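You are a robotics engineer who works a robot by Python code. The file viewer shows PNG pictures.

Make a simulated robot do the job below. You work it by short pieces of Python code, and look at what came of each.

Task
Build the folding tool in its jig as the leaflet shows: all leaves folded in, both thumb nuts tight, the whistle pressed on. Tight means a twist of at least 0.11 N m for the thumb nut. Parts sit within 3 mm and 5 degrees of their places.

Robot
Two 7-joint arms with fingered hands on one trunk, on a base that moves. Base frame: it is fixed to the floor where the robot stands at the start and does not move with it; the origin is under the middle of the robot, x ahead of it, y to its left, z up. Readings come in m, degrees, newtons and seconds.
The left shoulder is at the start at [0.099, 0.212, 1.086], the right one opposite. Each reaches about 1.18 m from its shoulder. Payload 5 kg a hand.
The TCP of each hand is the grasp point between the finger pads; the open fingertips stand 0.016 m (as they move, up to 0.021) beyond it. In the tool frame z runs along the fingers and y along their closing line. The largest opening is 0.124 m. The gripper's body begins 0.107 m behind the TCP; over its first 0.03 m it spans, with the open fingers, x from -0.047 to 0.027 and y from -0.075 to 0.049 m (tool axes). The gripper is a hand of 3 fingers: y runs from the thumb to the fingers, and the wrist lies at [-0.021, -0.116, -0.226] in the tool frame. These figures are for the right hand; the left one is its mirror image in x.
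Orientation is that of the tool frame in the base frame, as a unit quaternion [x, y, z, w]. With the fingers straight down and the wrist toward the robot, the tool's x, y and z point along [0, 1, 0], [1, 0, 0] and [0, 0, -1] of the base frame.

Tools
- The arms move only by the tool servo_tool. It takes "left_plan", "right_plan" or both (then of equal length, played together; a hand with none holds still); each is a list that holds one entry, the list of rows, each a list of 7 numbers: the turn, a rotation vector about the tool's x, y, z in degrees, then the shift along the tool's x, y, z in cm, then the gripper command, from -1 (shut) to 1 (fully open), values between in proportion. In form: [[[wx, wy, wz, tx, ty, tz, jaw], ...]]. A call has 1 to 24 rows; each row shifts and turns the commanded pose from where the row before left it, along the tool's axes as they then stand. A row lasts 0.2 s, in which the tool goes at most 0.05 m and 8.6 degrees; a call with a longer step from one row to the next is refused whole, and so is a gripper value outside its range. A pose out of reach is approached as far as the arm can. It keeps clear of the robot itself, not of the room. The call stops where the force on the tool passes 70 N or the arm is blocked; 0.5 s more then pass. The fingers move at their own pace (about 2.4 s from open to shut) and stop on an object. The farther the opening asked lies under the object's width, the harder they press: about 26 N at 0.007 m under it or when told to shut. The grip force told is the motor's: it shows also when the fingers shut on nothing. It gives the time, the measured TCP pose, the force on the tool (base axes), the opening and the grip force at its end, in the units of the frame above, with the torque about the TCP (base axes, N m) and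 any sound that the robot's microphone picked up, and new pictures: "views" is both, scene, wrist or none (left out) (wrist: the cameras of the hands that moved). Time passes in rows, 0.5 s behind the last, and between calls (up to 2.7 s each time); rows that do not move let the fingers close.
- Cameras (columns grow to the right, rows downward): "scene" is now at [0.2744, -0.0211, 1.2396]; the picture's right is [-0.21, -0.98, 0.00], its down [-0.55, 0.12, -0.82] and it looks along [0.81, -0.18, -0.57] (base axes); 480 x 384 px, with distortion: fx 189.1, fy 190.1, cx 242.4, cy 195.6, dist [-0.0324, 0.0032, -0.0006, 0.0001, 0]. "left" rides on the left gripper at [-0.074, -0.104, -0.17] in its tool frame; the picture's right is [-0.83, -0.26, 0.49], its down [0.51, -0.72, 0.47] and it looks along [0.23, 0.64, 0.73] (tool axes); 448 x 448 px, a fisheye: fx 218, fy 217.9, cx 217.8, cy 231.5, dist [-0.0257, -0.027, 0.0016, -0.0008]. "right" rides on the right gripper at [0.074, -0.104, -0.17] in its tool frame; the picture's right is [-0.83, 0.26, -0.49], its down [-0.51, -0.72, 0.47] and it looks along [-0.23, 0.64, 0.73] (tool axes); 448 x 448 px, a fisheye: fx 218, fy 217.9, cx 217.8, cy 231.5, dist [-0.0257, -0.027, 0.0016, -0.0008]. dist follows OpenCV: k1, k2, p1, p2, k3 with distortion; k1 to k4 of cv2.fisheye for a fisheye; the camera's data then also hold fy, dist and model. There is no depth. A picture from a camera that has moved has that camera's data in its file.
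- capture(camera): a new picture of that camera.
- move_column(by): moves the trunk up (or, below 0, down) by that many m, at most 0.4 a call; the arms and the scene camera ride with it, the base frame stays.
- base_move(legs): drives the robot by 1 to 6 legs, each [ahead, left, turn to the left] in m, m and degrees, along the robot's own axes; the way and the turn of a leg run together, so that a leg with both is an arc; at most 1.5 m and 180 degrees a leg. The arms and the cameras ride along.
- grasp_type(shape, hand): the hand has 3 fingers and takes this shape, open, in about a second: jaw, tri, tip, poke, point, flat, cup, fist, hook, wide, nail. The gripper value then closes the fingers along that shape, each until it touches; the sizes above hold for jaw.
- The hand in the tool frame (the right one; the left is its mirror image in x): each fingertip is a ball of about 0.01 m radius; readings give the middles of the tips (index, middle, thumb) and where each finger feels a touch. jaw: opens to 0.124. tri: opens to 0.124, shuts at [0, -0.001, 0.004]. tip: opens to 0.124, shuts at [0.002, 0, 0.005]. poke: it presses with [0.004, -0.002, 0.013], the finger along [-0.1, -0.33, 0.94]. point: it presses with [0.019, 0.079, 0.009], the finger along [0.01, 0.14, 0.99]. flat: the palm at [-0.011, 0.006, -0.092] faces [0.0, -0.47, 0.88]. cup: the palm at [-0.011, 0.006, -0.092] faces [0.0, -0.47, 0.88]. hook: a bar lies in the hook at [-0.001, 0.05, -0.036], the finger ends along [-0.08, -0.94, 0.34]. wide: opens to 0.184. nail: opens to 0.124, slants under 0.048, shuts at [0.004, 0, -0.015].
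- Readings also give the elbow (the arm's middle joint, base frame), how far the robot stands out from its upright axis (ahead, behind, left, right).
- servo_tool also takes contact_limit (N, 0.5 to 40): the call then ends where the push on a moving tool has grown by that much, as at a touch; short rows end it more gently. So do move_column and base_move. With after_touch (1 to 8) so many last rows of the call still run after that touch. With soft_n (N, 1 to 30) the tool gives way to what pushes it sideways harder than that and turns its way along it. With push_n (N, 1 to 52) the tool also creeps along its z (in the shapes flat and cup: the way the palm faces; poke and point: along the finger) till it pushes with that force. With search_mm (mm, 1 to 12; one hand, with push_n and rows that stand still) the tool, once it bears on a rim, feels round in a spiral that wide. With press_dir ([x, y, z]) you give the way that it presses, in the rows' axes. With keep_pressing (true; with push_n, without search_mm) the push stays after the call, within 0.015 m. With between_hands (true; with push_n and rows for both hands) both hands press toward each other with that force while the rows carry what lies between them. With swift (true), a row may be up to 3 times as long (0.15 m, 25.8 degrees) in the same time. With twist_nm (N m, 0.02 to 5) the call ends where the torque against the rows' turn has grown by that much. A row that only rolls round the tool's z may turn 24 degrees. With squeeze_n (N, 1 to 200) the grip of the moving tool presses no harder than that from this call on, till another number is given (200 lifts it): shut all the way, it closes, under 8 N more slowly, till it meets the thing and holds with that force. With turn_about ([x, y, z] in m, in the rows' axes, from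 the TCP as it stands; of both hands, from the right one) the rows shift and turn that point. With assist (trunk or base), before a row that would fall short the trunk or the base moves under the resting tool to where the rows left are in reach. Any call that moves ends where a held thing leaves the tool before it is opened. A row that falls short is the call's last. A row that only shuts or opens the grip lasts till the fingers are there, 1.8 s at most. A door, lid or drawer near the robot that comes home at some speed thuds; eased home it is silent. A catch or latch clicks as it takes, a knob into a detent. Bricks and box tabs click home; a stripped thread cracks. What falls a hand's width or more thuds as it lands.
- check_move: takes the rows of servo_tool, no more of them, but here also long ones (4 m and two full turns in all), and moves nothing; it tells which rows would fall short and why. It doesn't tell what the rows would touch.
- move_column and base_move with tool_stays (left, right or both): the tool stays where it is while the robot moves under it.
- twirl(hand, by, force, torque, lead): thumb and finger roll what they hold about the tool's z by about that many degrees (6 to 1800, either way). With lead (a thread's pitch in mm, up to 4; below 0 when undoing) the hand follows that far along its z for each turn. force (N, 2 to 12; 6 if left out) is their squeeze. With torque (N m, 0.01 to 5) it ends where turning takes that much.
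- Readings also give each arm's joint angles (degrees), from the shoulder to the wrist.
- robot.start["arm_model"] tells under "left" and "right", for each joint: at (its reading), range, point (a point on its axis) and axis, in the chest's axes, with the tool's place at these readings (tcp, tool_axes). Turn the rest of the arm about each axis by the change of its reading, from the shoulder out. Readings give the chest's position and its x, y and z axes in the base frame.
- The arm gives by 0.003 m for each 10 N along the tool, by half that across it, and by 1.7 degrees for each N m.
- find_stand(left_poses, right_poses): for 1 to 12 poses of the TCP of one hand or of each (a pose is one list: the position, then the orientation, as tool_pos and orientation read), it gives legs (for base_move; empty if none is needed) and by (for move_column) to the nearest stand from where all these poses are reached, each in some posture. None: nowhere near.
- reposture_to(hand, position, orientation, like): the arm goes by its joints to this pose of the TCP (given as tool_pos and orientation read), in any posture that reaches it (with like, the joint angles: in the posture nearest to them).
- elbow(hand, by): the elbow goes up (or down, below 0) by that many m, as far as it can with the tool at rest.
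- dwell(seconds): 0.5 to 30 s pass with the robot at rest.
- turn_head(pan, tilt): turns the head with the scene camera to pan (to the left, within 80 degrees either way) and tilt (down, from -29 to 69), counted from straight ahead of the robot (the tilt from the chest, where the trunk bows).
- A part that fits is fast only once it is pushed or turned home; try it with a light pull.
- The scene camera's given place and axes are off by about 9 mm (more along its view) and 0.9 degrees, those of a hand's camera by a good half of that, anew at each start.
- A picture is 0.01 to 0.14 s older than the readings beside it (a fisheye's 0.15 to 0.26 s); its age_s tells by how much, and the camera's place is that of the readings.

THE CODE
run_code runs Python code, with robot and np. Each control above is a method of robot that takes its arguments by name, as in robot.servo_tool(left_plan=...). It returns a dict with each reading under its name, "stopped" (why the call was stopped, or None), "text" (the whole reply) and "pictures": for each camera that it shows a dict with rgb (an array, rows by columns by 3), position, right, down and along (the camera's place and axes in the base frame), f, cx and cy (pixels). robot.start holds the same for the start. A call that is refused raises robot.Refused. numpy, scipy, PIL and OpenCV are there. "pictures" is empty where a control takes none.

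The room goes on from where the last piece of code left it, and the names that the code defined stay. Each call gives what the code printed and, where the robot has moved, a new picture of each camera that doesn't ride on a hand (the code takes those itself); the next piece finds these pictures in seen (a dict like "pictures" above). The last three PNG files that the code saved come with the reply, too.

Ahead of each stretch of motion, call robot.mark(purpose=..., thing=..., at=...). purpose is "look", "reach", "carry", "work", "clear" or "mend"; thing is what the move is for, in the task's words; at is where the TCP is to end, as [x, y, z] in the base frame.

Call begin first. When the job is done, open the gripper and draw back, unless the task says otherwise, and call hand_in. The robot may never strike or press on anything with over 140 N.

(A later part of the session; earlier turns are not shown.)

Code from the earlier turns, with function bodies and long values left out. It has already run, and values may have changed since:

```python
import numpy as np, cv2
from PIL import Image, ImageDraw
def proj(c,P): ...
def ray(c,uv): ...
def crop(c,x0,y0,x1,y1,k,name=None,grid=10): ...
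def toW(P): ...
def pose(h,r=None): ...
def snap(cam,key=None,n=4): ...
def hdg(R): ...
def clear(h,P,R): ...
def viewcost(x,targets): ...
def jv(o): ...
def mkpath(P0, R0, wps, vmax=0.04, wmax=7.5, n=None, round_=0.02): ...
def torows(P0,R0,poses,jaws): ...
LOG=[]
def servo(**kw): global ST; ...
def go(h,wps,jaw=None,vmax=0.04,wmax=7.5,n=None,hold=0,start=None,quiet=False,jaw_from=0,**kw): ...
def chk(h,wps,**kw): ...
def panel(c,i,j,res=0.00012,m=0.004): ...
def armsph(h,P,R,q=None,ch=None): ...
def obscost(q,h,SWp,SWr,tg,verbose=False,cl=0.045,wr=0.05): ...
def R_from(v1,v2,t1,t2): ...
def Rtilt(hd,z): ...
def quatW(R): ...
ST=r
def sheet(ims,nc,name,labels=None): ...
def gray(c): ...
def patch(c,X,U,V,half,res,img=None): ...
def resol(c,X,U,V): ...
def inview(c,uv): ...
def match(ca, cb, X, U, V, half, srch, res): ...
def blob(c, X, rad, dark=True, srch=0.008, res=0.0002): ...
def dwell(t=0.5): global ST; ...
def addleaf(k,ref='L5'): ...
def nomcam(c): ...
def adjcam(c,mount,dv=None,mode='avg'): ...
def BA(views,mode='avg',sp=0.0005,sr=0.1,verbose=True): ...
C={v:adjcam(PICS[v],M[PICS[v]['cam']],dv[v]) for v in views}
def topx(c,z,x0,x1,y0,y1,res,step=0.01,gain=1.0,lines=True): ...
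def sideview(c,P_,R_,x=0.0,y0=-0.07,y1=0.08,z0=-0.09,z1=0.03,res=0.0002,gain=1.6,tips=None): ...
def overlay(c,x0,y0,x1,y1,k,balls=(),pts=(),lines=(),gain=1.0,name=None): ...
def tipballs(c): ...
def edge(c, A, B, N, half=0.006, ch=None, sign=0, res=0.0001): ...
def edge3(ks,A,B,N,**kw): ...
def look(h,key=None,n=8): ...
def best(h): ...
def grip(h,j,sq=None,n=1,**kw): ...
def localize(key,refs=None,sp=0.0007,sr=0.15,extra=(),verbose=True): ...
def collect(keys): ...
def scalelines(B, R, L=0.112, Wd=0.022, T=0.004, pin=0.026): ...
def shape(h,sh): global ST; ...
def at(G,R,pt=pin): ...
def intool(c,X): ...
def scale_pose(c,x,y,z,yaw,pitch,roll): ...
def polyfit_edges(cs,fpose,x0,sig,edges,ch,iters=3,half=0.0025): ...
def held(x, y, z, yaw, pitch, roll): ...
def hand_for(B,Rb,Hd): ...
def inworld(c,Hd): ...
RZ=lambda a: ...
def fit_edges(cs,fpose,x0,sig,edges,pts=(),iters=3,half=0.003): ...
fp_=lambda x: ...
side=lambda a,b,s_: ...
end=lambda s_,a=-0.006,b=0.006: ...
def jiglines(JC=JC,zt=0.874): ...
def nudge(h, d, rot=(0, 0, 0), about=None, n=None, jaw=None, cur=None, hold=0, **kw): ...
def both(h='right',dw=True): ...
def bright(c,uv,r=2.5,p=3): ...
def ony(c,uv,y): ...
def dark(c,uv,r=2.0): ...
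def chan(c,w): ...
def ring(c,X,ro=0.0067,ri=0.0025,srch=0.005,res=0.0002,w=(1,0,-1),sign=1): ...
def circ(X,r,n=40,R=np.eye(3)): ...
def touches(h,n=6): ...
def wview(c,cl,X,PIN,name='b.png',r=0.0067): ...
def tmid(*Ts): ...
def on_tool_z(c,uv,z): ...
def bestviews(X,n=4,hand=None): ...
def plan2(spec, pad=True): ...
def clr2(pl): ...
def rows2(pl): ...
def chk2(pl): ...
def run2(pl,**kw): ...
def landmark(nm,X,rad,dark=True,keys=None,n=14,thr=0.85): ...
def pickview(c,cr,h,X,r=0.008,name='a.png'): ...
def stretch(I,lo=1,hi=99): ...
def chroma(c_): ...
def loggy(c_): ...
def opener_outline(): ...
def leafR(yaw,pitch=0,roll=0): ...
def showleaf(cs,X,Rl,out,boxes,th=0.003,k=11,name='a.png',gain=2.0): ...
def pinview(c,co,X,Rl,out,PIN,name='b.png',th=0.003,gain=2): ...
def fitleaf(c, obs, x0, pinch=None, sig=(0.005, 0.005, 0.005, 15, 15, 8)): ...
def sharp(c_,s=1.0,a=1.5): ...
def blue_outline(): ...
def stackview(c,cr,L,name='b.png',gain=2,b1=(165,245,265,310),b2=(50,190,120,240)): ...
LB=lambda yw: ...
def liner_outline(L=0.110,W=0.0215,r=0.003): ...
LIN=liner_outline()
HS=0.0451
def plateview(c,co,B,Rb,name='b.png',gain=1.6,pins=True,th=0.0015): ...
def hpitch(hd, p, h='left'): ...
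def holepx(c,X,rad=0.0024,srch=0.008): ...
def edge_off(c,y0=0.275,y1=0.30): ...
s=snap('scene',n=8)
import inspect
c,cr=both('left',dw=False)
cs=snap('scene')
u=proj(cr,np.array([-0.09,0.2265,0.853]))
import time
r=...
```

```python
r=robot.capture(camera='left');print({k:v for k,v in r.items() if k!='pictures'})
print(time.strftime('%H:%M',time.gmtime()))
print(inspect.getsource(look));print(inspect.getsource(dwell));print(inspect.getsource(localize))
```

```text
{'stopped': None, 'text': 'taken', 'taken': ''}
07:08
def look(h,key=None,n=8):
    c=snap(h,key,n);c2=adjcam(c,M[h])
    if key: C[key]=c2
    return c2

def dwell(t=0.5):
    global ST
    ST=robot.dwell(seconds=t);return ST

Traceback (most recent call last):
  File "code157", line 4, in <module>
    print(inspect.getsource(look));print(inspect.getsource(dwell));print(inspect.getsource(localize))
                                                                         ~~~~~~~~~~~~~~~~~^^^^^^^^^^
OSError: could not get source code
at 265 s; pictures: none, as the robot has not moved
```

```python
for i,(kw,r) in enumerate(LOG[:82]):
    for h in ['left','right']:
        if h+'_plan' in kw and (r.get(h+'_touch') or r['stopped']):
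            P_,R_=pose(h,r)
            rows=kw[h+'_plan'][0]
            tc=r.get(h+'_touch')
            f=lambda L:None if L is None else [None if t is None else [round(v*1000,1) for v in t] for t in L]
            print(i,h[0],r['t'],len(rows),'j%.2f'%rows[-1][6],{k[:4]:v for k,v in kw.items() if 'plan' not in k},(P_*1000).round(0),'hd%.0f'%hdg(R_),R_[:2,2].round(2),'op',r[h+'_opening'],'g',r[h+'_gripper_force'],r[h+'_shape'],f(tc),f(r[h+'_fingertips'][::2]),(r['stopped'] or '')[:50])
```

```text
7 r 28.5 6 j-0.55 {'cont': 3} [153.  75. 872.] hd91 [-0.01  0.  ] op 0.0259 g 0.0 jaw [None, None, [3.7, -34.2, 9.5]] [[8.4, 24.0, 5.0], [0.0, -24.3, 4.4]] stopped in row 6 (right hand): the force on the to
8 r 30.2 1 j-1.00 {'sque': 12} [153.  75. 872.] hd91 [-0.01  0.  ] op 0.0177 g 12.1 jaw [[9.0, 10.9, 5.2], [-15.3, 9.6, 4.9], [-0.1, -12.3, 5.0]] [[9.1, 18.7, 4.7], [-0.2, -19.7, 2.9]] 
9 r 31.7 17 j-1.00 {} [154.  75. 889.] hd91 [-0.01  0.01] op 0.0022 g 0.2 jaw None [[9.2, 12.1, 5.6], [0.5, -13.3, 4.2]] stopped in row 3 (right hand): the held thing left
13 r 44.0 2 j-1.00 {'sque': 6} [109.  50. 885.] hd0 [0.   0.49] op 0.0001 g 3.1 tip [[0.8, -1.7, 5.9], None, [-0.4, -5.9, 5.7]] [[4.7, 4.0, 5.0], [-0.4, -15.4, 4.1]] 
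22 r 70.7 5 j-0.52 {'push': 3} [109.  56. 850.] hd89 [-0.  0.] op 0.0307 g 0.0 nail [[10.1, 19.3, -4.4], None, None] [[4.2, 24.6, -15.3], [2.6, -26.3, -17.0]] 
23 r 72.2 1 j-1.00 {'push': 3, 'sque': 5} [109.  56. 850.] hd89 [0. 0.] op 0.0149 g 4.5 nail [[2.9, 9.1, -6.9], None, [-0.2, -14.3, -6.9]] [[4.9, 15.9, -15.8], [2.3, -21.3, -16.9]] 
24 r 73.9 4 j-1.00 {} [107.  56. 878.] hd89 [0. 0.] op 0.0147 g 4.5 nail [[-0.5, 8.7, -7.1], None, [-2.7, -13.2, -6.4]] [[4.8, 15.8, -14.0], [1.8, -20.7, -16.2]] 
25 r 74.9 1 j-1.00 {'sque': 9} [107.  56. 878.] hd89 [0. 0.] op 0.0143 g 8.8 nail [[-0.8, 7.9, -6.7], None, [-3.0, -12.9, -6.3]] [[4.8, 15.8, -14.0], [2.5, -20.8, -15.7]] 
26 r 79.0 18 j-1.00 {} [  7.   0. 877.] hd-1 [0.   0.11] op 0.014 g 8.9 nail [[-1.1, 8.4, -6.8], None, [-2.6, -14.1, -6.1]] [[4.9, 15.4, -13.6], [2.5, -20.8, -15.7]] 
27 r 80.6 4 j-1.00 {'cont': 2.5} [  7.   1. 871.] hd-0 [0.   0.11] op 0.014 g 9.0 nail [[-0.2, 7.8, -5.7], None, [-3.5, -13.5, -6.1]] [[4.9, 15.4, -13.6], [2.5, -20.8, -15.7]] 
28 r 82.2 6 j-1.00 {'cont': 2} [  7.   1. 871.] hd-0 [0.   0.11] op 0.014 g 9.0 nail [[-1.4, 8.0, -6.4], None, [-3.3, -14.2, -6.9]] [[4.9, 15.4, -13.6], [2.5, -20.8, -15.7]] stopped in row 3 (right hand): the force on the to
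29 r 84.0 6 j-1.00 {'push': 2} [  7.   1. 871.] hd-0 [0.   0.11] op 0.014 g 9.1 nail [[-0.6, 7.9, -6.6], None, [-3.0, -14.0, -5.9]] [[4.9, 15.4, -13.6], [2.5, -20.8, -15.7]] 
30 r 85.2 3 j-1.00 {} [  7.  -0. 869.] hd-2 [0.01 0.11] op 0.0134 g 9.9 nail [[-0.9, 7.8, -5.7], None, [-3.7, -13.2, -4.6]] [[4.9, 15.4, -13.6], [2.5, -20.8, -15.7]] 
31 r 86.6 6 j-1.00 {'push': 2} [  7.   1. 869.] hd-2 [0.01 0.11] op 0.0134 g 8.8 nail [[-1.6, 7.4, -6.4], None, [-2.9, -14.5, -4.8]] [[4.9, 15.4, -13.6], [2.5, -20.8, -15.7]] 
37 r 98.1 1 j-1.00 {'sque': 4} [ 141. -261.  856.] hd90 [0. 0.] op 0.0024 g 4.3 nail [[3.7, 4.0, -6.7], None, [4.5, -9.3, -6.7]] [[6.4, 10.1, -14.1], [2.6, -13.8, -16.1]] 
38 r 102.1 15 j-1.00 {} [  6.  44. 902.] hd0 [-0. -0.] op 0.002 g 3.9 nail [[4.2, 4.0, -5.4], None, [4.7, -8.5, -6.9]] [[6.4, 10.1, -14.1], [2.6, -13.8, -16.1]] 
39 r 103.4 3 j-1.00 {} [  5.  42. 898.] hd-0 [-0.  0.] op 0.002 g 4.5 nail [[4.2, 3.9, -6.9], None, [5.3, -8.2, -7.3]] [[6.4, 10.1, -14.1], [2.6, -13.8, -16.1]] 
40 r 105.8 7 j-1.00 {'cont': 2} [  7.  42. 892.] hd-0 [-0.  0.] op 0.002 g 4.1 nail [[4.2, 3.1, -6.4], None, [5.1, -7.7, -6.3]] [[6.4, 10.1, -14.1], [2.6, -13.8, -16.1]] 
41 r 107.3 3 j-1.00 {'cont': 3} [  6.  42. 887.] hd-0 [-0.  0.] op 0.002 g 3.8 nail [[3.8, 4.5, -6.3], None, [5.1, -8.0, -7.1]] [[6.4, 10.1, -14.1], [2.6, -13.8, -16.1]] 
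46 r 117.8 2 j-1.00 {'sque': 4} [ 198. -261.  857.] hd90 [-0.  0.] op 0.0025 g 4.1 nail [[4.0, 2.9, -7.5], None, [4.5, -9.5, -7.5]] [[6.4, 10.3, -14.3], [3.3, -14.8, -16.3]] 
47 r 121.7 15 j-1.00 {} [  7. -50. 899.] hd-0 [0.   0.01] op 0.0024 g 3.9 nail [[4.3, 2.7, -6.6], None, [5.6, -9.4, -7.5]] [[6.4, 10.3, -14.3], [3.3, -14.8, -16.3]] 
48 r 124.7 10 j-1.00 {'cont': 2.2} [  7. -49. 889.] hd0 [0. 0.] op 0.0029 g 3.5 nail [[4.1, 3.1, -7.1], None, [5.0, -8.1, -6.9]] [[6.4, 10.3, -14.3], [2.7, -13.5, -16.0]] stopped in row 10 (right hand): the force on the t
53 r 135.0 1 j-1.00 {'sque': 5} [171. 189. 858.] hd90 [-0. -0.] op 0.0036 g 4.6 nail [[-0.1, 3.9, -6.0], None, [-1.2, -6.2, -6.9]] [[6.1, 11.0, -14.5], [3.1, -14.0, -17.5]] 
54 r 139.0 15 j-1.00 {} [  8.  28. 902.] hd4 [0.01 0.  ] op 0.0033 g 5.3 nail [[-0.5, 4.0, -5.8], None, [-1.2, -5.8, -7.6]] [[6.1, 11.0, -14.5], [3.1, -14.0, -17.5]] 
55 r 140.8 4 j-1.00 {} [  5.  27. 898.] hd-7 [ 0.01 -0.  ] op 0.0033 g 5.1 nail [[0.5, 4.0, -6.6], None, [-0.9, -5.8, -7.0]] [[6.1, 11.0, -14.5], [3.1, -14.0, -17.5]] 
56 r 141.8 2 j-1.00 {} [  4.  27. 898.] hd-7 [ 0.01 -0.  ] op 0.0033 g 4.8 nail [[0.2, 4.0, -6.4], None, [-0.5, -6.7, -7.0]] [[6.1, 11.0, -14.5], [3.1, -14.0, -17.5]] 
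57 r 144.3 9 j-1.00 {'cont': 2.2} [  6.  26. 890.] hd-7 [ 0.01 -0.  ] op 0.0033 g 5.1 nail [[0.0, 4.1, -5.6], None, [-1.5, -6.6, -6.4]] [[6.1, 11.0, -14.5], [3.1, -14.0, -17.5]] 
58 r 147.0 9 j-1.00 {'cont': 2.2} [  5.  26. 871.] hd-7 [ 0.01 -0.  ] op 0.0025 g 5.1 nail [[0.2, 4.6, -6.4], None, [-0.2, -7.0, -6.1]] [[6.1, 11.0, -14.5], [3.9, -14.5, -15.5]] 
61 l 155.7 6 j-0.76 {'cont': 2.5} [163. -78. 859.] hd-90 [-0.01 -0.05] op 0.0142 g 0.1 nail [[-4.2, 23.4, -6.5], None, None] [[-4.8, 17.6, -13.4], [-2.5, -18.4, -16.2]] stopped in row 6 (left hand): the force on the too
62 l 157.5 3 j-0.85 {'cont': 2.5} [164. -76. 857.] hd-90 [-0.01 -0.05] op 0.0086 g 0.0 nail [[-3.5, 27.7, -8.3], None, None] [[-4.8, 14.0, -15.0], [-2.4, -14.7, -16.8]] 
67 l 167.9 4 j-0.24 {'push': 3} [164. -83. 850.] hd7 [0. 0.] op 0.047 g 0.0 nail [[-7.8, 27.7, -5.0], None, None] [[-3.0, 32.7, -15.2], [-1.8, -33.8, -16.2]] 
68 l 169.0 1 j-1.00 {'push': 3, 'sque': 5} [164. -82. 850.] hd7 [ 0. -0.] op 0.041 g 5.2 nail [[-3.8, 25.6, -5.9], None, [-2.0, -24.1, -6.4]] [[-4.0, 30.1, -14.9], [-2.6, -30.6, -16.2]] 
69 l 170.0 3 j-1.00 {} [163. -83. 864.] hd7 [-0.  0.] op 0.0407 g 5.0 nail [[-2.0, 25.0, -6.4], None, [-2.1, -23.8, -7.0]] [[-4.0, 30.1, -14.9], [-2.6, -30.6, -16.2]] 
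70 l 172.4 7 j-1.00 {} [ 56. -90. 853.] hd1 [-0. -0.] op 0.0407 g 5.0 nail [[-2.0, 24.9, -5.9], None, [-2.4, -24.1, -6.1]] [[-4.0, 30.1, -14.9], [-2.6, -30.6, -16.2]] 
71 l 173.3 3 j-1.00 {'push': 2} [ 55. -90. 849.] hd1 [-0. -0.] op 0.0407 g 5.1 nail [[-1.9, 25.0, -6.3], None, [-0.7, -23.6, -5.8]] [[-4.0, 30.1, -14.9], [-1.8, -31.2, -15.3]] 
76 l 181.5 3 j-0.77 {'push': 3} [ 55. -95. 844.] hd-90 [ 0.   -0.01] op 0.0142 g 0.1 nail [[-10.4, 10.6, -5.0], None, None] [[-4.6, 17.1, -15.5], [-2.7, -16.9, -17.4]] 
77 l 182.8 1 j-1.00 {'push': 3, 'sque': 5} [ 54. -95. 845.] hd-90 [ 0. -0.] op 0.0046 g 5.3 nail [[-4.3, 4.8, -6.4], None, [1.2, -6.1, -5.6]] [[-5.5, 12.1, -15.3], [-2.8, -14.2, -16.6]] 
78 l 183.8 3 j-1.00 {} [ 54. -94. 862.] hd-90 [ 0. -0.] op 0.0034 g 5.2 nail [[-0.4, 4.8, -6.1], None, [2.4, -5.2, -6.0]] [[-6.5, 12.1, -14.8], [-2.2, -12.4, -16.1]] 
79 l 188.0 16 j-1.00 {} [  3. -27. 900.] hd6 [-0.    0.01] op 0.0034 g 4.5 nail [[0.2, 5.4, -6.7], None, [3.1, -4.8, -5.6]] [[-6.5, 12.1, -14.8], [-2.2, -12.4, -16.1]] 
80 l 189.5 3 j-1.00 {} [  4. -29. 899.] hd6 [-0.    0.01] op 0.004 g 5.2 nail [[0.6, 4.4, -6.6], None, [0.6, -5.5, -6.1]] [[-6.5, 12.1, -14.8], [-4.5, -13.2, -16.4]] 
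81 l 191.3 5 j-1.00 {} [  3. -28. 900.] hd-6 [0.   0.01] op 0.0039 g 5.0 nail [[0.0, 4.4, -5.1], None, [0.6, -5.1, -5.6]] [[-6.5, 12.1, -14.8], [-4.5, -13.2, -16.4]]
at 265 s; pictures: none, as the robot has not moved
```

```python
print(C['L101'].keys())
for k in C:
    if k[0]=='L' and k[1:].isdigit() and int(k[1:])>=80:
        x=C[k];print(k,x.get('t'),np.round(x['tcp'],4),np.round(x['Rt'][:,2],2),np.round(np.array(x['tips'])[::2]*1000,1).tolist())
```

```text
dict_keys(['position', 'right', 'down', 'along', 'f', 'cx', 'cy', 'fy', 'dist', 'model', 'age_s', 'rgb', 'cam', 'tcp', 'Rt', 'tips', 'nom'])
L80 None [0.0122 0.0084 0.8717] [-0.    0.01 -1.  ] [[-6.2, 16.5, -14.4], [-3.9, -18.1, -16.1]]
L81 None [0.0054 0.0087 0.8715] [-0.    0.01 -1.  ] [[-6.2, 16.5, -14.4], [-3.9, -18.1, -16.1]]
L82 None [0.1647 0.2226 0.8717] [ 0.  0. -1.] [[-4.5, 21.9, -13.4], [-3.1, -23.4, -16.6]]
L83 None [0.1645 0.2231 0.8736] [ 0.  0. -1.] [[-4.7, 14.9, -13.7], [-2.3, -18.9, -15.8]]
L84 None [0.1458 0.1995 0.909 ] [ 0.    0.01 -1.  ] [[-7.0, 5.6, -14.2], [-3.2, -9.5, -17.7]]
L85 None [0.1102 0.1979 0.8603] [ 0. -0. -1.] [[-5.0, 22.9, -15.8], [-2.6, -23.0, -16.1]]
L86 None [0.111  0.1989 0.851 ] [ 0. -0. -1.] [[-6.0, 17.5, -14.2], [-2.9, -18.3, -16.4]]
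L87 None [0.0252 0.1964 0.846 ] [ 0. -0. -1.] [[-5.8, 15.9, -14.5], [-2.6, -18.5, -16.7]]
L88 None [0.0684 0.196  0.8477] [ 0.05  0.   -1.  ] [[-4.4, 21.2, -14.7], [-3.1, -21.6, -16.4]]
L89 None [0.0685 0.197  0.8588] [ 0.05  0.   -1.  ] [[-6.3, 5.5, -14.4], [-2.9, -9.7, -16.3]]
L90 None [0.0625 0.1989 0.8538] [-0.34 -0.02 -0.94] [[-5.4, 22.1, -13.8], [-3.0, -23.5, -15.7]]
L91 None [0.064  0.1986 0.8468] [-0.34 -0.02 -0.94] [[-5.2, 13.8, -12.7], [-3.1, -18.7, -16.4]]
L92 None [0.0643 0.199  0.8548] [-0.34 -0.01 -0.94] [[-5.2, 13.8, -12.7], [-3.1, -18.7, -16.4]]
L93 None [0.0643 0.1989 0.8548] [-0.34 -0.01 -0.94] [[-5.2, 13.8, -12.7], [-3.1, -18.7, -16.4]]
L94 None [0.0615 0.198  0.8633] [-0.34 -0.02 -0.94] [[-7.1, 6.2, -14.8], [-2.5, -10.2, -17.3]]
L95 None [0.0224 0.1879 0.8549] [ 0. -0. -1.] [[-4.2, 21.1, -14.9], [-3.3, -22.7, -15.9]]
L96 None [0.023  0.1868 0.8449] [ 0. -0. -1.] [[-5.7, 14.9, -15.2], [-3.3, -18.6, -16.9]]
L97 None [-0.1192  0.2167  0.8463] [ 0.  0. -1.] [[-5.7, 14.9, -15.2], [-2.2, -17.9, -17.1]]
L98 None [-0.1222  0.2196  0.8467] [-0.  0. -1.] [[-5.7, 14.9, -15.2], [-2.2, -17.9, -17.1]]
L99 None [-0.1207  0.2218  0.8766] [ 0.01  0.   -1.  ] [[-8.2, 70.2, 4.5], [-1.4, -69.6, 2.9]]
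L100 None [-0.1199  0.2258  0.8491] [-0.  0. -1.] [[-7.9, 26.7, 4.8], [0.3, -28.2, 3.0]]
L101 None [-0.1199  0.2265  0.8474] [-0.  0. -1.] [[-8.2, 5.5, 3.0], [-0.5, -10.0, 2.2]]
L102 None [-0.1199  0.2265  0.8474] [-0.  0. -1.] [[-8.2, 5.5, 3.0], [-0.5, -10.0, 2.2]]
at 265 s; pictures: none, as the robot has not moved
```

```python
ks=['L82','L83','L84','L88','L89','L91','L92','L94','L97']
ims=[crop(np.clip(C[k]['rgb']*1.3,0,255).astype(np.uint8),130,220,300,350,3,grid=20) for k in ks]
sheet(ims,3,'a.png',ks)
ks2=['R83','R88','R89','R91','R92','R94']
ims=[]
for k in ks2:
    u=proj(C[k],C['L'+k[1:]]['tcp']).astype(int);x0=max(0,u[0]-40);ims.append(crop(np.clip(C[k]['rgb']*1.3,0,255).astype(np.uint8),x0,u[1]-40,x0+80,u[1]+40,6,grid=20))
sheet(ims,3,'b.png',ks2)
```

```text
at 265 s; pictures: a.png, b.png
```

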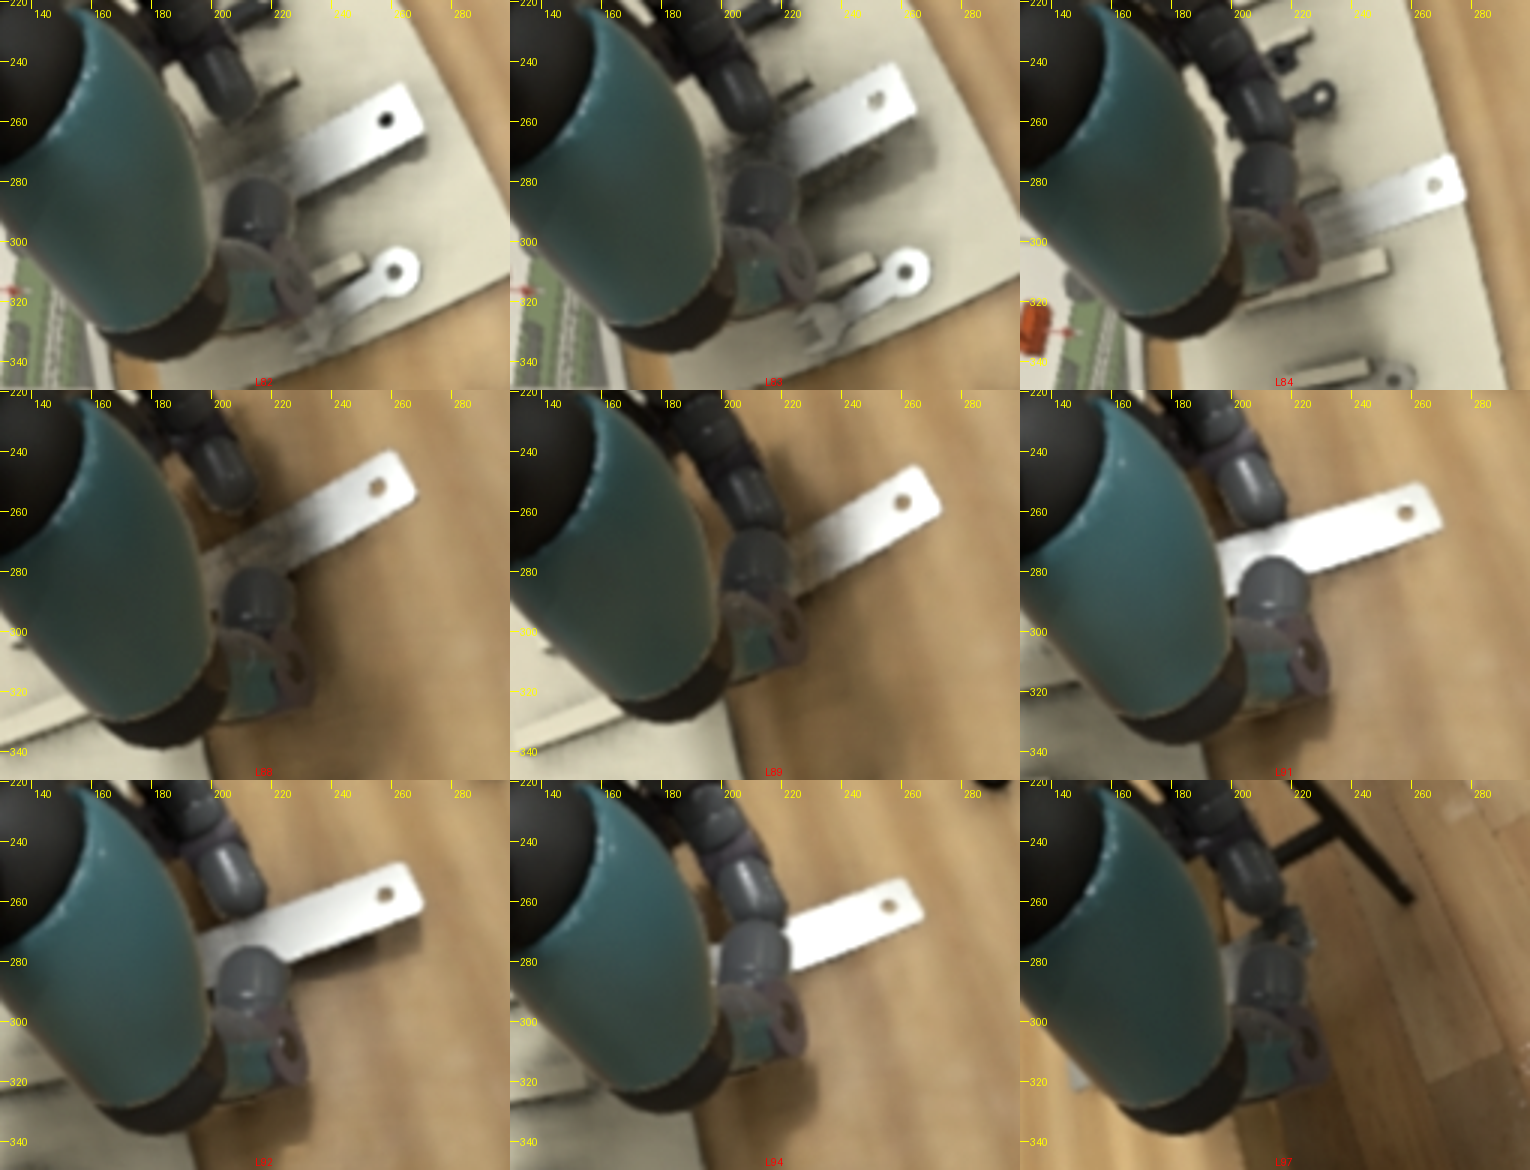

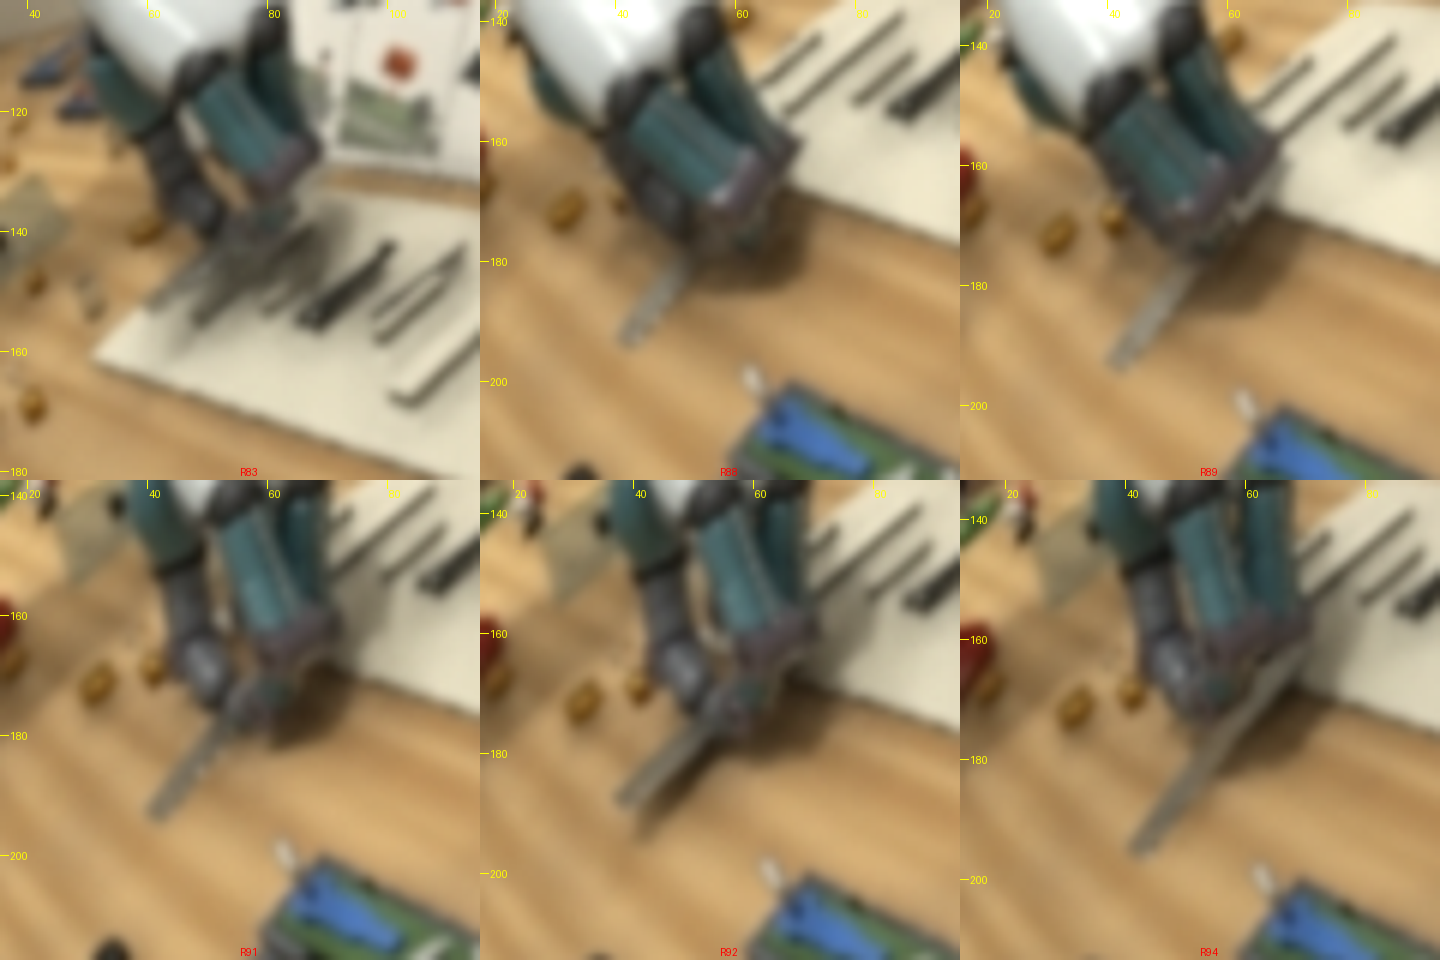

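```python
print(np.round(LIN*1000,1)[::max(1,len(LIN)//12)])
crop(stretch(c['rgb'][285:325,128:178]) if False else c,128,285,178,325,20,'a.png',grid=5)
crop(cr,0,190,40,245,18,'b.png',grid=5)
u=proj(cs,toW(np.array([-0.09,0.2265,0.853])) if cs.get('cam') is None else np.array([-0.09,0.2265,0.853]));print(u,cs.keys())
crop(cs,int(u[0])-50,int(u[1])-60,int(u[0])+50,int(u[1])+30,10,'c.png')
```

```text
[[ 55.    7.7   0. ]
 [ 54.2   9.7   0. ]
 [ 52.3  10.7   0. ]
 [-52.   10.8   0. ]
 [-53.9   9.9   0. ]
 [-54.9   8.    0. ]
 [-55.   -7.7   0. ]
 [-54.2  -9.7   0. ]
 [-52.3 -10.7   0. ]
 [ 52.  -10.8   0. ]
 [ 53.9  -9.9   0. ]
 [ 54.9  -8.    0. ]]
[167.9585 276.2994] dict_keys(['position', 'right', 'down', 'along', 'f', 'cx', 'cy', 'fy', 'dist', 'model', 'age_s', 'rgb', 'cam'])
at 265 s; pictures: a.png, b.png, c.png
```

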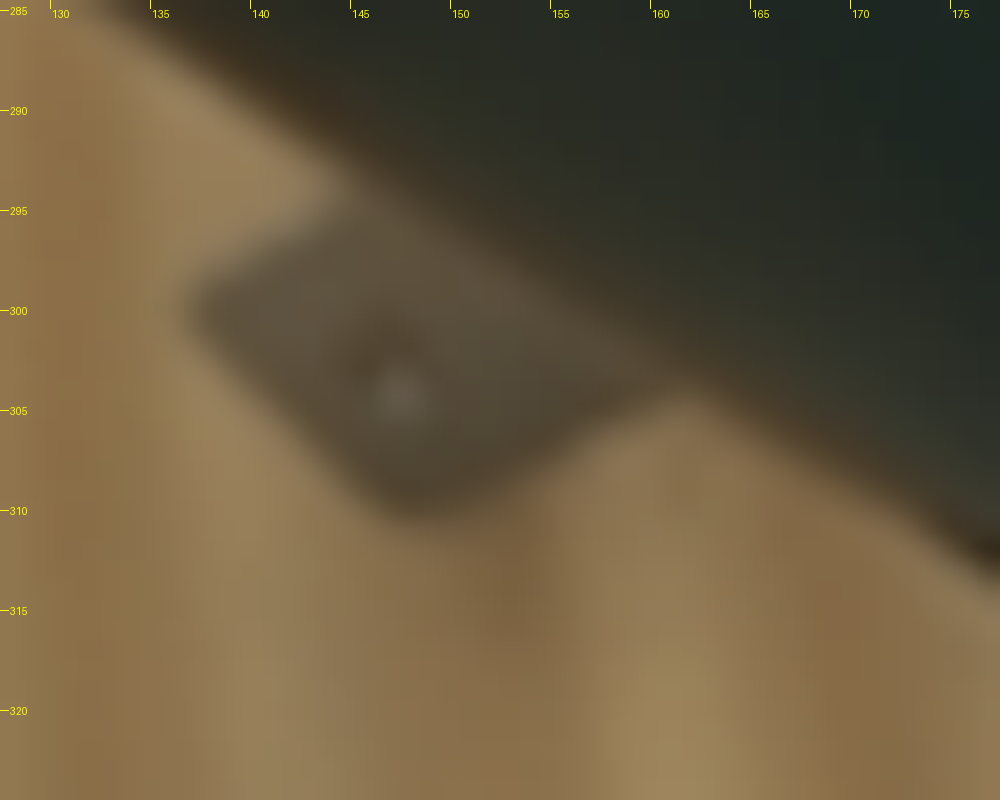

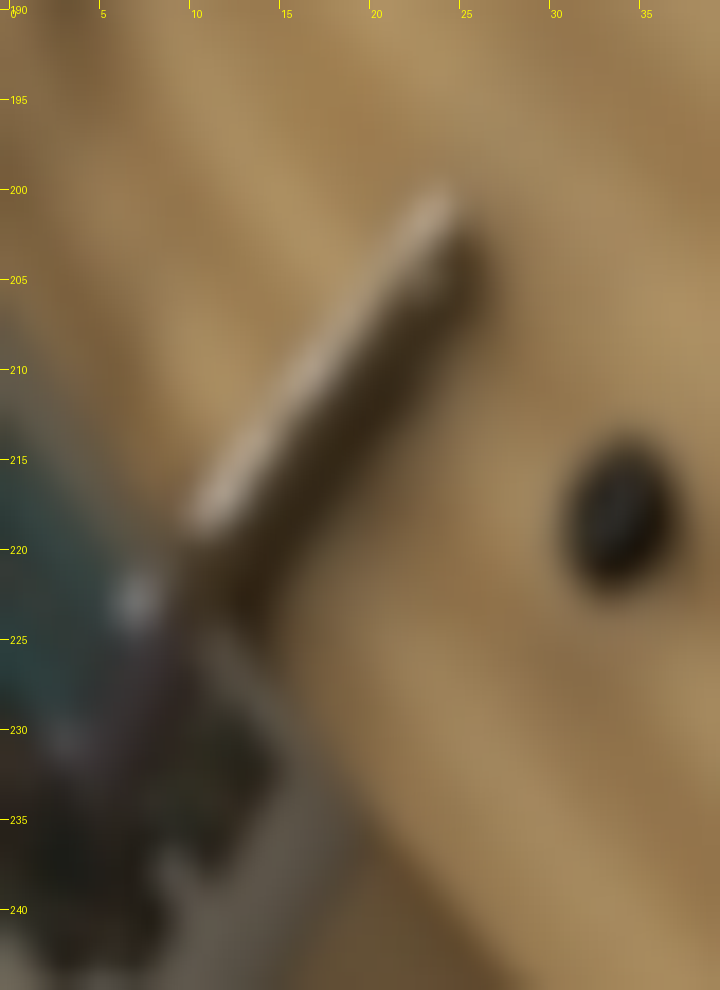

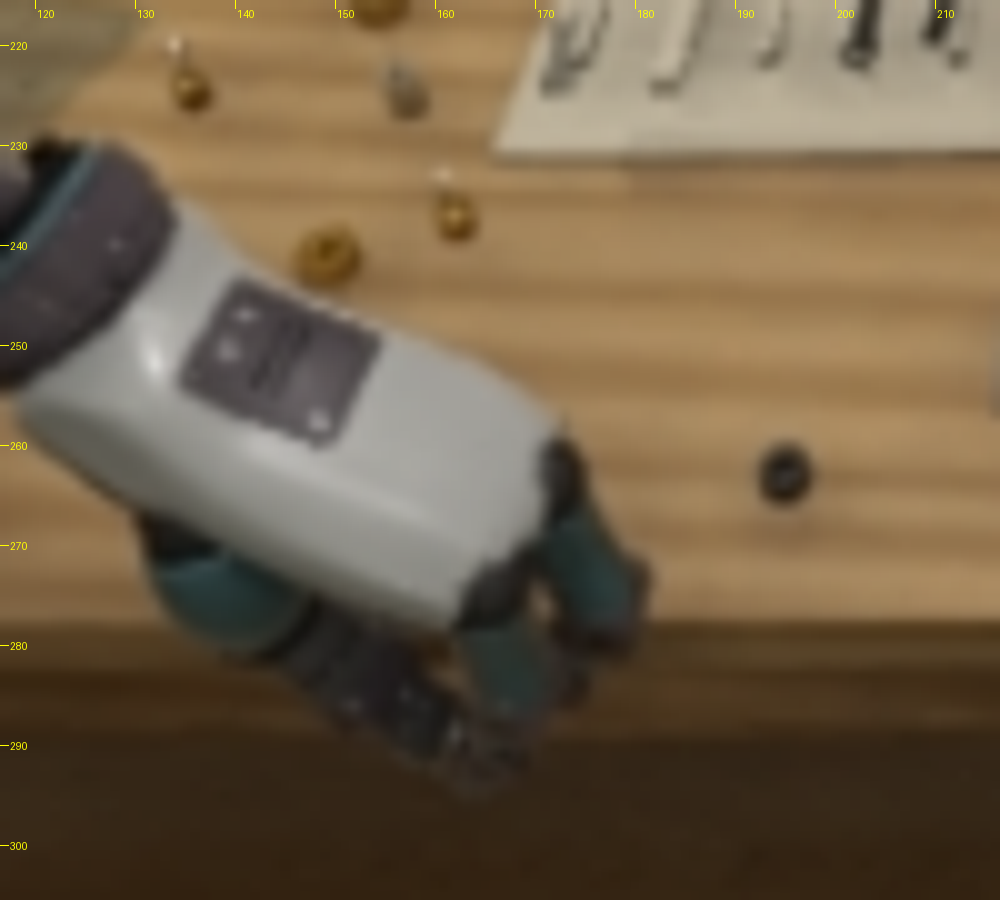

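```python
Wd=0.0105
ex=np.array([1.,0,0]);ey=np.array([0,1.,0])
obs=[(c,np.array([HS,0,0]),np.array([147.1,302.8]),0.5),(c,(np.array([0.048,-Wd,0]),ex),(140,297.4),0.4),(c,(np.array([0.055,0,0]),ey),(142,305.7),0.4),(c,(np.array([0.042,Wd,0]),ex),(155,308),0.4),
 (cr,np.array([HS,0,0]),np.array([23,205.3]),0.6),(cr,(np.array([0.0,-Wd,0]),ex),(11,217.5),0.4),(cr,(np.array([0.05,-Wd,0]),ex),(23.3,201.3),0.4)]
Xl,Rl=fitleaf(c,obs,[-0.082,0.223,0.859,0,0,-60],sig=(0.01,0.01,0.003,10,2,25))
print('lower edge',Xl+Rl@[0.055,Wd,0],Xl+Rl@[-0.055,Wd,0],'upper',Xl+Rl@[0.055,-Wd,0],Xl+Rl@[-0.055,-Wd,0])
for xx in(-0.055,-0.046,-0.038,-0.023): print(xx,(intool(c,Xl+Rl@[xx,Wd,0])*1000).round(1),(intool(c,Xl+Rl@[xx,-Wd,0])*1000).round(1))
print(edge_off(c))
showleaf([c,cr],Xl,Rl,LIN,[(128,270,208,330),(0,185,80,245)],th=0.0012,k=10,gain=1.5)
```

```text
fit [ -0.0836   0.225    0.8589  -3.9398   0.0736 -64.7064] sd [0.0009 0.0026 0.0014 3.4026 1.6162 2.9844] res [ 0.6  0.  -0.2 -0.4 -0.1  0.3 -0.2  0.1  0.1]
lower edge [-0.0285  0.2257  0.8493] [-0.1382  0.2332  0.8495] upper [-0.0291  0.2167  0.8683] [-0.1388  0.2243  0.8684]
-0.055 [-18.6  -6.   -2.1] [-18.8   3.  -21.1]
-0.046 [-9.6 -5.7 -2.1] [ -9.8   3.2 -21.1]
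-0.038 [-1.6 -5.5 -2. ] [ -1.9   3.4 -21.1]
-0.023 [13.4 -5.1 -2. ] [ 13.1   3.8 -21. ]
(np.float64(-0.001199999999999985), np.float32(14.348397))
at 265 s; pictures: a.png
```

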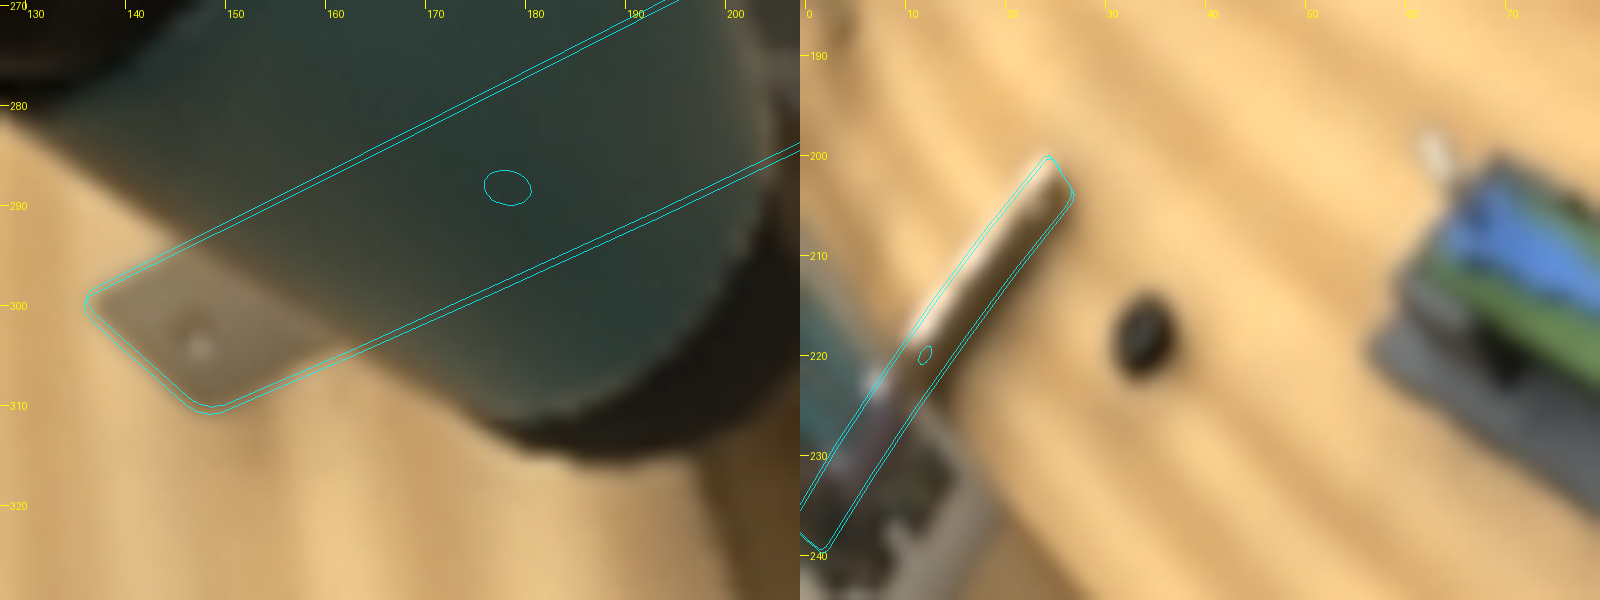

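```python
print([k for k in C][:60])
ims=[]
for k in ['L99','L100','L101']:
    x=C[k];ims.append(overlay(x,150,170,290,370,4,balls=tipballs(x),gain=2.2))
sheet(ims,3,'a.png')
ims=[]
for k in ['R99','R100','R101']:
    x=C[k];ims.append(overlay(x,0,170,50,260,10,gain=2.2))
sheet(ims,3,'b.png')
```

```text
['L0', 'L1', 'L2', 'L3', 'L4', 'L5', 'L6', 'L8', 'R0', 'R1', 'R2', 'R3', 'R4', 'R5', 'R6', 'L9', 'R7', 'R8', 'L10', 'R9', 'L11', 'R10', 'L12', 'R11', 'L13', 'R12', 'L14', 'R13', 'L15', 'Rn40', 'Ln40', 'Rn20', 'Ln20', 'R14', 'L16', 'R15', 'L17', 'R16', 'L18', 'R17', 'L19', 'R18', 'L20', 'R19', 'L21', 'R31', 'L31', 'R32', 'L32', 'R33', 'L33', 'R34', 'L34', 'R35', 'L35', 'R36', 'L36', 'R37', 'L37', 'R38']
at 265 s; pictures: a.png, b.png
```

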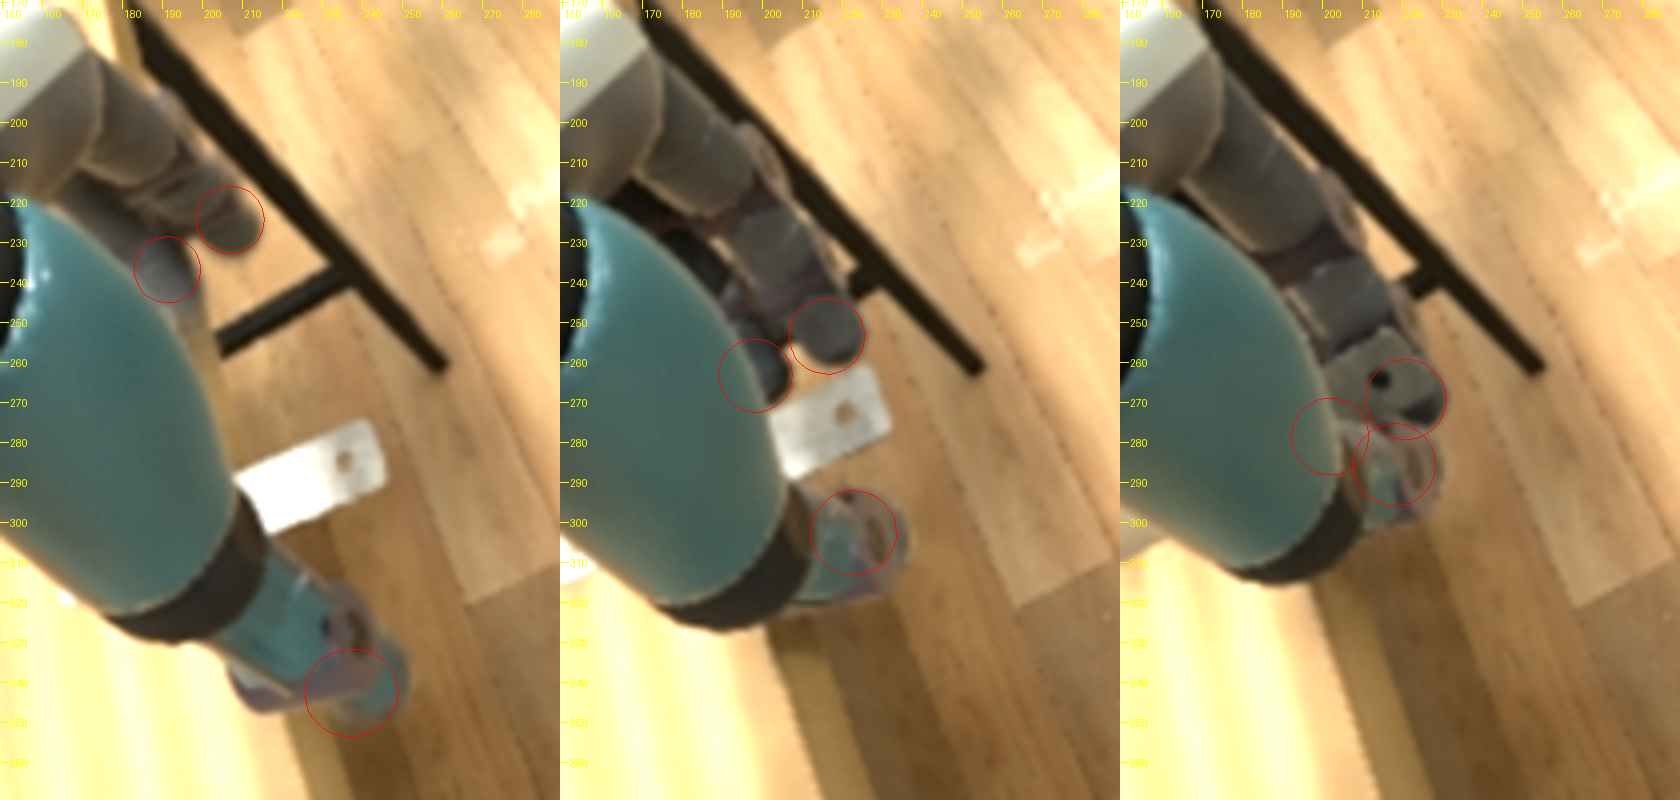

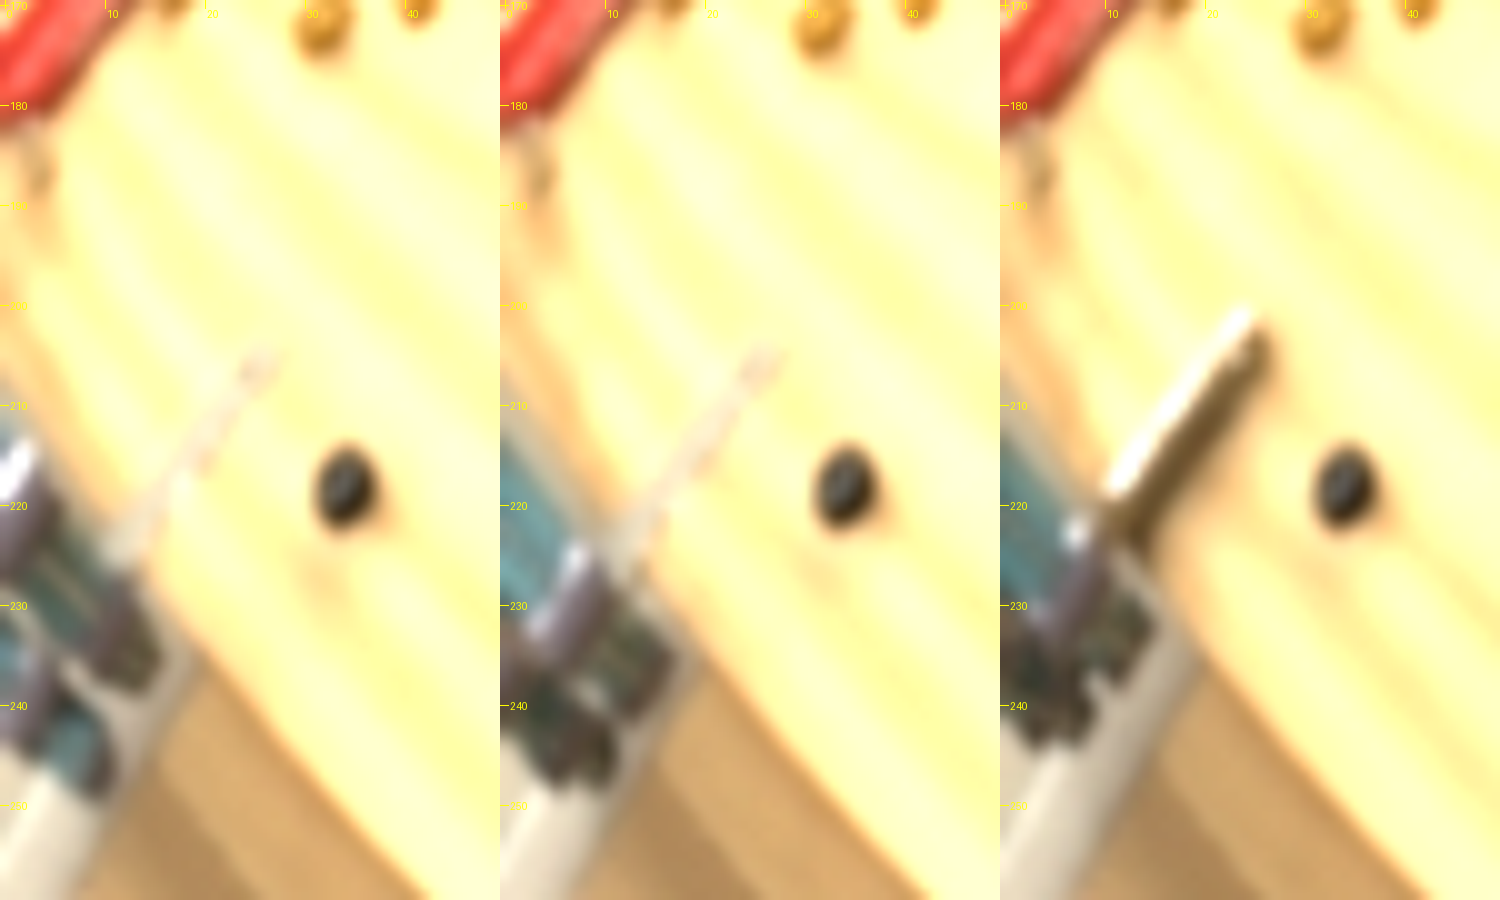

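```python
ims=[]
for k in ['L99','L100','L101','L82','L83','L84']:
    x=C[k];ims.append(overlay(x,185,215,255,355,6,balls=tipballs(x),gain=2.2 if k in('L99','L100','L101') else 1.8))
sheet(ims[:3],3,'a.png');sheet(ims[3:],3,'b.png')
def onx(x,uv,xp):
    o=intool(x,x['position']);v=x['Rt'].T@ray(x,uv);return o+v*(xp-o[0])/v[0]
for k,uv in [('L99',(236,327)),('L100',(227,303.5)),('L101',(223,286.5))]:
    x=C[k];t=np.array(x['tips'][2])
    for w in(0.008,0.010,0.012):
        q=onx(x,uv,t[0]-w);d=t-q;print(k,w,(q*1000).round(1),'L %.1f'%(1000*np.hypot(d[1],d[2])),'ang %.0f'%np.degrees(np.arctan2(d[1],d[2])))
```

```text
L99 0.008 [ -9.4 -58.7  -9.2] L 16.2 ang -42
L99 0.01 [-11.4 -60.2 -14.3] L 19.6 ang -29
L99 0.012 [-13.4 -61.6 -19.5] L 23.8 ang -20
L100 0.008 [ -7.7 -35.3  -7.9] L 13.0 ang 33
L100 0.01 [ -9.7 -37.4 -13. ] L 18.4 ang 30
L100 0.012 [-11.7 -39.5 -18. ] L 23.9 ang 28
L101 0.008 [ -8.5 -17.8  -6.7] L 11.9 ang 41
L101 0.01 [-10.5 -20.5 -11.9] L 17.6 ang 37
L101 0.012 [-12.5 -23.2 -17. ] L 23.3 ang 34
at 265 s; pictures: a.png, b.png
```

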